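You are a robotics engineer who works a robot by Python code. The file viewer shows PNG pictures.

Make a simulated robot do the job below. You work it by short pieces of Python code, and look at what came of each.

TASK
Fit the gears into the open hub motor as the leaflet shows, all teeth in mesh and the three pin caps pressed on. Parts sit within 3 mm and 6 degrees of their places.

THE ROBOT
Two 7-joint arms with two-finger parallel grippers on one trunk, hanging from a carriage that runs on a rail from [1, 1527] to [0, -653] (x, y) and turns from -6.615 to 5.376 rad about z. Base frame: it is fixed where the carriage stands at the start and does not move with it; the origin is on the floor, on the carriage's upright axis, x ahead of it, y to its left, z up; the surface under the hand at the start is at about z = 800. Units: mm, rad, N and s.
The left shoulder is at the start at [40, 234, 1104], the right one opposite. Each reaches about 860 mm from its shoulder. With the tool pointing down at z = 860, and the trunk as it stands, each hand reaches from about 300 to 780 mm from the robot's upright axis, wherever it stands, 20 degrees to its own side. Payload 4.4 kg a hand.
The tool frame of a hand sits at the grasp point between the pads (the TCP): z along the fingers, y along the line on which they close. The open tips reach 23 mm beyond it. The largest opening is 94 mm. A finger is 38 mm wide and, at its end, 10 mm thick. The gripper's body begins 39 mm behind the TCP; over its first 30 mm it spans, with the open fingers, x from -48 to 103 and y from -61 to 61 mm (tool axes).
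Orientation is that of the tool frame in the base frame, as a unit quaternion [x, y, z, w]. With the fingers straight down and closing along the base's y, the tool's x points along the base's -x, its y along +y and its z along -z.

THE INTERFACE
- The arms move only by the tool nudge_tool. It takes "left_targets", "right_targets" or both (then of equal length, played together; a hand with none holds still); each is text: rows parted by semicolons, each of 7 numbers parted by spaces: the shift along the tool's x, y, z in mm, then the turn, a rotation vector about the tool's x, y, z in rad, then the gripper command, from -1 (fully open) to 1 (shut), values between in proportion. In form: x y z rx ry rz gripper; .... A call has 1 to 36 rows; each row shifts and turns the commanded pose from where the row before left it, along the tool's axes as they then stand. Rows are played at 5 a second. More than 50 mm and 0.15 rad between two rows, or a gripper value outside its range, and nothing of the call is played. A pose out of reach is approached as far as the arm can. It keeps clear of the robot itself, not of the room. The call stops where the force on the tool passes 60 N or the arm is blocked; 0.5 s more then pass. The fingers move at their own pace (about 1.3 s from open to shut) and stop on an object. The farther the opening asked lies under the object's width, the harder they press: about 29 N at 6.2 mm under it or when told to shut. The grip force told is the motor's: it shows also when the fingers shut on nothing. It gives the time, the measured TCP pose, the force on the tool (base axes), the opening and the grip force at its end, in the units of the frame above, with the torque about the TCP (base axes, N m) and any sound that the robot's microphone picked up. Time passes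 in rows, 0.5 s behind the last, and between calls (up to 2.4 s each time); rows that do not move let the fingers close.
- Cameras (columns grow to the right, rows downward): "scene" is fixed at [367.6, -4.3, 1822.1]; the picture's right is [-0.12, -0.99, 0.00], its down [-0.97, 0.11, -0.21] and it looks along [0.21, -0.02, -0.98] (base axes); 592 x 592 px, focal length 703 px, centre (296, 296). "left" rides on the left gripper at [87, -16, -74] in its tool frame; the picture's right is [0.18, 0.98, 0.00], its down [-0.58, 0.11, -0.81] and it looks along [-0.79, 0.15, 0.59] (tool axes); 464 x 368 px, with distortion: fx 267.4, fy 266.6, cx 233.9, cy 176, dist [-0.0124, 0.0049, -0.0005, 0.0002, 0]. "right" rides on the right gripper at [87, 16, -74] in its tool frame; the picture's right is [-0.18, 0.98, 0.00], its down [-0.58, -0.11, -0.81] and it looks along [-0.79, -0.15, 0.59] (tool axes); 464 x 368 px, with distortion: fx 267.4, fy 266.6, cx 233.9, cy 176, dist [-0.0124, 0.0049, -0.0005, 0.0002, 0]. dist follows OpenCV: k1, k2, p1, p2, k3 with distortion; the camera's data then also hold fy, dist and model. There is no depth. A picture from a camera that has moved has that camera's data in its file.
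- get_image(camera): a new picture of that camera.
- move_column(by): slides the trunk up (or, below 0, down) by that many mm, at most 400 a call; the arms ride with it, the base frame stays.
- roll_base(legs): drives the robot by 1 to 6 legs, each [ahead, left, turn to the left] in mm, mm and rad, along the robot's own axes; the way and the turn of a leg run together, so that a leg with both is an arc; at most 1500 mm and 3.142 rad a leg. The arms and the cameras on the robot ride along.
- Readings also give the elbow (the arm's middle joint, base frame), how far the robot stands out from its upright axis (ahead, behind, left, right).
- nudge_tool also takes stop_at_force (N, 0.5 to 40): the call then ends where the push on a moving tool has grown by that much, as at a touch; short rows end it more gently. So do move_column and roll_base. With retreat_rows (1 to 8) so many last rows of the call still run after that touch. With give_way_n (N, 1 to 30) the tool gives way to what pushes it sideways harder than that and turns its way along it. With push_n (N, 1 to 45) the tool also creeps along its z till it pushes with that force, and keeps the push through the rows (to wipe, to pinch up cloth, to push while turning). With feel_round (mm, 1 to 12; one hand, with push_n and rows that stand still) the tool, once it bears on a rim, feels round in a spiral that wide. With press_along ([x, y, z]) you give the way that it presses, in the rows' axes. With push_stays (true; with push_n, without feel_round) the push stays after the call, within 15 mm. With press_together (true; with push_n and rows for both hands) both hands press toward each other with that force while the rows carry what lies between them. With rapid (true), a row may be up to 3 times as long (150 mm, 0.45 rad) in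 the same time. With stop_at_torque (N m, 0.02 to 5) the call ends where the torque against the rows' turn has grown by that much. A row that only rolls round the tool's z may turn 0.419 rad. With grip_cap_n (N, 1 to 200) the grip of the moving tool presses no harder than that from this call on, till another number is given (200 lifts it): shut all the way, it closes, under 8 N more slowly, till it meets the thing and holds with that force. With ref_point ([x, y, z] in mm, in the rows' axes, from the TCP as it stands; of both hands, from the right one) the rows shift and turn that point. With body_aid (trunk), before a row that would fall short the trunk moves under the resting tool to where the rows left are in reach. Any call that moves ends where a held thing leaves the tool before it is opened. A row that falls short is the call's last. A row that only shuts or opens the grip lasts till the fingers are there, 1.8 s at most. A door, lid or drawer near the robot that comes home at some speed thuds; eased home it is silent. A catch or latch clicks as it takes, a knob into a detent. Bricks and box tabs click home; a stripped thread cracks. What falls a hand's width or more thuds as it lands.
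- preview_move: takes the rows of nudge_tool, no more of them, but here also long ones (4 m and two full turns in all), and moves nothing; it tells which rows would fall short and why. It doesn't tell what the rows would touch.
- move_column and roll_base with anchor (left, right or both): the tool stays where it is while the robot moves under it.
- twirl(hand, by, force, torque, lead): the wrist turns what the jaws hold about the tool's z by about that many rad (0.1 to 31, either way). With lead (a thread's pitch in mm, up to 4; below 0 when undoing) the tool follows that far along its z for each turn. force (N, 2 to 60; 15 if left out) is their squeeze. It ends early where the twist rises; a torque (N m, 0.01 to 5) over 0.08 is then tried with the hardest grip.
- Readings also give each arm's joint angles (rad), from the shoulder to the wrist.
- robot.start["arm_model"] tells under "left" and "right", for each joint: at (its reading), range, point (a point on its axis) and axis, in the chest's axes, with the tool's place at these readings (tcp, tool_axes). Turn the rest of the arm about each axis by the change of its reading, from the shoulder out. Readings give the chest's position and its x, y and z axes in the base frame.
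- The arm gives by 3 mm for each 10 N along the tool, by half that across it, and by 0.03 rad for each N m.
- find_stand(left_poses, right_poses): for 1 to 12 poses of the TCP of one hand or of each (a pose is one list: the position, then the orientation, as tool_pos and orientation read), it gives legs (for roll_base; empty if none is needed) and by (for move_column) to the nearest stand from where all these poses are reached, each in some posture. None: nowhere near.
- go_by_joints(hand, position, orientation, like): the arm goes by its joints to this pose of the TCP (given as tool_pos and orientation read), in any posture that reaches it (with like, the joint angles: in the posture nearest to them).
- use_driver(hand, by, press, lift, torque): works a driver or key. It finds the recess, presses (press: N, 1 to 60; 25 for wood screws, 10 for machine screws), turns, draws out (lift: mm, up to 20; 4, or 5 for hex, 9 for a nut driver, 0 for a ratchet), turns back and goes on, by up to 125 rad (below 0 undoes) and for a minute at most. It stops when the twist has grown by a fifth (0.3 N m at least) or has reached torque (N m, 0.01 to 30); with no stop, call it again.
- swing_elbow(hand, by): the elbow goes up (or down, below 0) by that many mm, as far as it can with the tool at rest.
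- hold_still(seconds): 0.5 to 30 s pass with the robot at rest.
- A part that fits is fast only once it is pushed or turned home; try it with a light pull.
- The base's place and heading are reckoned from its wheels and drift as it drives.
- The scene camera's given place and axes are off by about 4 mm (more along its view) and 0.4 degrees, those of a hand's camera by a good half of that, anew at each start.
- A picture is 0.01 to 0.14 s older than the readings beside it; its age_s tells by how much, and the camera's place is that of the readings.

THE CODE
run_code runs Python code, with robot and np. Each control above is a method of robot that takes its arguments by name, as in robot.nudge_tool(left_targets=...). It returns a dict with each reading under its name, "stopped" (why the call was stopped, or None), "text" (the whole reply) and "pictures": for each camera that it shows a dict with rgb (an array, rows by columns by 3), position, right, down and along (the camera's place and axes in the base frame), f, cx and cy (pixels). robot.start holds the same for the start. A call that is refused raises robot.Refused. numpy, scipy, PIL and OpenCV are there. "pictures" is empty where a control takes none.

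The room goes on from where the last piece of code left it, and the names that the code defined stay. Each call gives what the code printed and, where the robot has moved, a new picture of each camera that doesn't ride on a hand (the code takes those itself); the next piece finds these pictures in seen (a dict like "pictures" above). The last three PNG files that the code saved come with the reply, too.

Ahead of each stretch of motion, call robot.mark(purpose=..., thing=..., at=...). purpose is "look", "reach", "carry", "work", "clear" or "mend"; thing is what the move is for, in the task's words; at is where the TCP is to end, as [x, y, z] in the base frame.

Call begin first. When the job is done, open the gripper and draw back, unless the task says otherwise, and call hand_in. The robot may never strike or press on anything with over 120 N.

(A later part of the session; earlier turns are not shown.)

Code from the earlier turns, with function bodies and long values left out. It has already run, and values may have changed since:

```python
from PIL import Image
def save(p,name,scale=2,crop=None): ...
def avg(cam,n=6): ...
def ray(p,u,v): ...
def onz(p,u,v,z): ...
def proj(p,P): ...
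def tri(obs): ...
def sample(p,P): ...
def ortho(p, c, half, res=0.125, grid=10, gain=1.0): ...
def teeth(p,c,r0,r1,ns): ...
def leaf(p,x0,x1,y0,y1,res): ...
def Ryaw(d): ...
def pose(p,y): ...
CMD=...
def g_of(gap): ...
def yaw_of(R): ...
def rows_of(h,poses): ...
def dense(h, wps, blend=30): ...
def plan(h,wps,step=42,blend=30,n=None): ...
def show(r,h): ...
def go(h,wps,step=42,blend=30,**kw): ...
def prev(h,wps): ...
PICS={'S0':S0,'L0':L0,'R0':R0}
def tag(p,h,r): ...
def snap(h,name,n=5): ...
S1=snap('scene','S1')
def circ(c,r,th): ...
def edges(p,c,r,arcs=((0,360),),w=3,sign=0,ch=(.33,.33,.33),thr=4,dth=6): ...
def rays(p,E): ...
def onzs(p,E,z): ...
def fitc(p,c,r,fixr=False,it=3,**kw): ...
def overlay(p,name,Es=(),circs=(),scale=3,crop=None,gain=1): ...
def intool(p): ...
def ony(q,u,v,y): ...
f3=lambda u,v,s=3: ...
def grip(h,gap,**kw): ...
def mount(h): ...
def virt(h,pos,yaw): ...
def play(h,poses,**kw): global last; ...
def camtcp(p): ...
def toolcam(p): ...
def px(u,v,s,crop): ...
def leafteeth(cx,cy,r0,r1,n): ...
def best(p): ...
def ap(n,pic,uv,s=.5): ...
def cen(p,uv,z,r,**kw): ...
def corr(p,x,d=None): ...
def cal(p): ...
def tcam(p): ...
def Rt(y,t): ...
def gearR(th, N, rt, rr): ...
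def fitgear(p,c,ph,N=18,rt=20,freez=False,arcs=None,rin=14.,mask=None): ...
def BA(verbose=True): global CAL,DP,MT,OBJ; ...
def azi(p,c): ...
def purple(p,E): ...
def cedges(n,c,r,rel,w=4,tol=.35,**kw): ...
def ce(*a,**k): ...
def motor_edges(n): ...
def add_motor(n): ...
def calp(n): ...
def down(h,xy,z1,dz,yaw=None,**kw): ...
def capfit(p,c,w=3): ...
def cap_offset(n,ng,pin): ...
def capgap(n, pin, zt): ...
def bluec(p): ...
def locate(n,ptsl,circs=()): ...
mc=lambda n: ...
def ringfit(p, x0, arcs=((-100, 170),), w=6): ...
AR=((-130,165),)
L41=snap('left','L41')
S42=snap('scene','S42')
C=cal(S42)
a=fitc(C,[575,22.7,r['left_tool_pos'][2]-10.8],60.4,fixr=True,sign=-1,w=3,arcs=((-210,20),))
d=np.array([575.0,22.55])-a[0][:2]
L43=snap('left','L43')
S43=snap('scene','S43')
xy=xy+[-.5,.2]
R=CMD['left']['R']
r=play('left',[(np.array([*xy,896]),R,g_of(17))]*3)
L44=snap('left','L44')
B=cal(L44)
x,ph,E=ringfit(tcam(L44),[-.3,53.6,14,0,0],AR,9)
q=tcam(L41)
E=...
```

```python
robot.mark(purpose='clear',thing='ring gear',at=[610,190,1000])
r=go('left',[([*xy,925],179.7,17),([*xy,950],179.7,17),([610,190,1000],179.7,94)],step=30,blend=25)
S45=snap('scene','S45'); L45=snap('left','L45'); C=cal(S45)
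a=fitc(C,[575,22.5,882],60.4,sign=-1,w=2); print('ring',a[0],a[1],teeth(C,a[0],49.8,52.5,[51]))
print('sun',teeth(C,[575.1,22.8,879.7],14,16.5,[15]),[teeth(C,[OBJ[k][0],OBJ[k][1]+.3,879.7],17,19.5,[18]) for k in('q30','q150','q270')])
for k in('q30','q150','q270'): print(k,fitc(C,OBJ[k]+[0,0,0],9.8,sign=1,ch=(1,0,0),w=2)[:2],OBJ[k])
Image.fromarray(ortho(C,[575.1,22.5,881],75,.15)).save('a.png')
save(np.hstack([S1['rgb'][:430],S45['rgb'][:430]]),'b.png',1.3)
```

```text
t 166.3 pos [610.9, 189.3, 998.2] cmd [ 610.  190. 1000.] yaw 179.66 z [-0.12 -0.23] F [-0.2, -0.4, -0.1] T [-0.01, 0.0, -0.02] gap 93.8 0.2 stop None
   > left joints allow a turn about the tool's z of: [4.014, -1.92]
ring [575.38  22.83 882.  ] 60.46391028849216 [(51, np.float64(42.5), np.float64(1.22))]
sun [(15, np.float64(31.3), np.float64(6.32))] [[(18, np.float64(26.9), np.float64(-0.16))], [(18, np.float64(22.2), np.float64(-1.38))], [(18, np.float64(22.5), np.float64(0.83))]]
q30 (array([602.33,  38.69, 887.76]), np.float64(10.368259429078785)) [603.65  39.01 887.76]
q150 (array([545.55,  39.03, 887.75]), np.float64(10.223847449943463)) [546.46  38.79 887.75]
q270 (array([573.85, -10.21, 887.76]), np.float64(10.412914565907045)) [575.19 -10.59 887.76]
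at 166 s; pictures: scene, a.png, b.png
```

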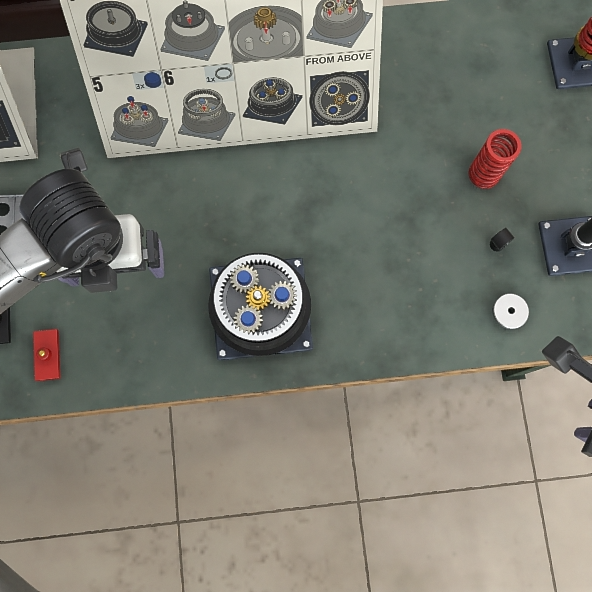

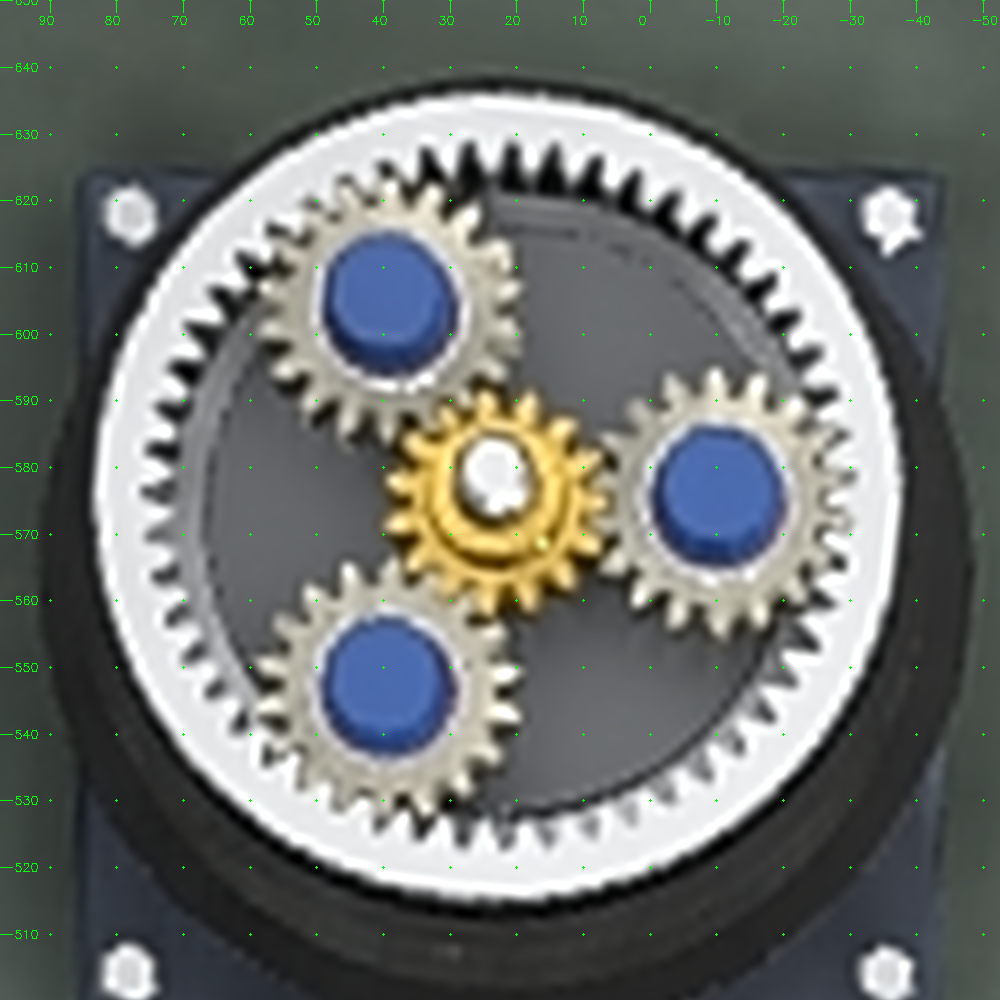

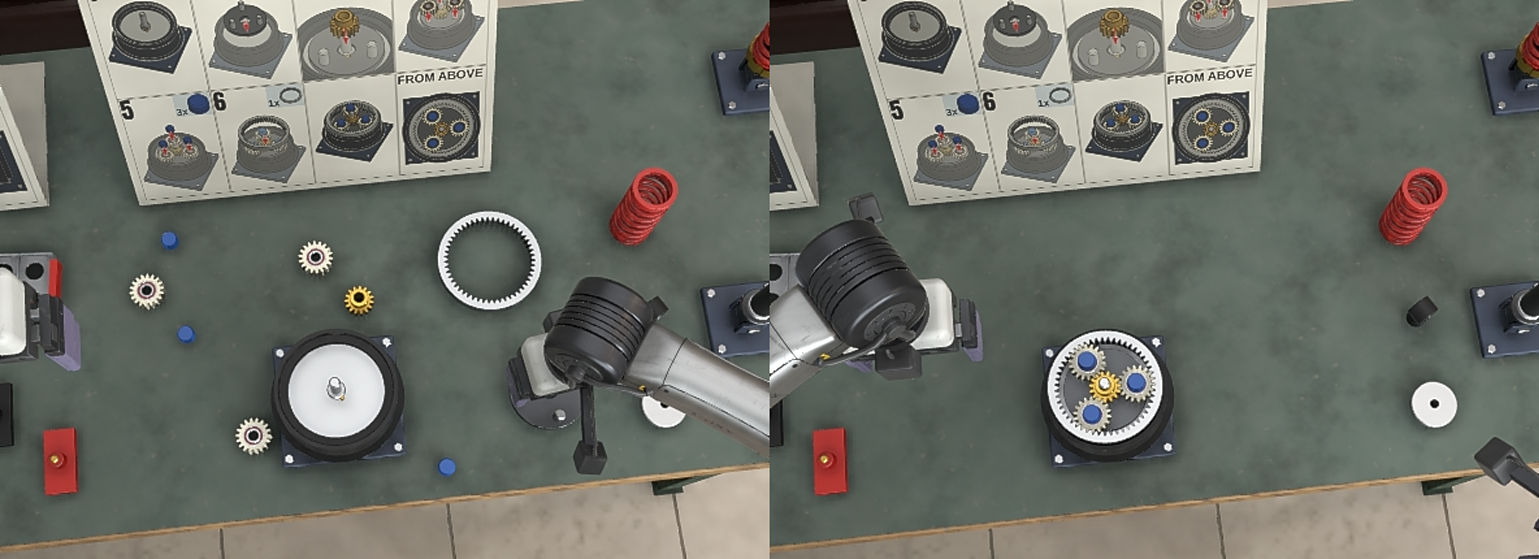

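Request:
hand_in()

```text
Handed in.
```

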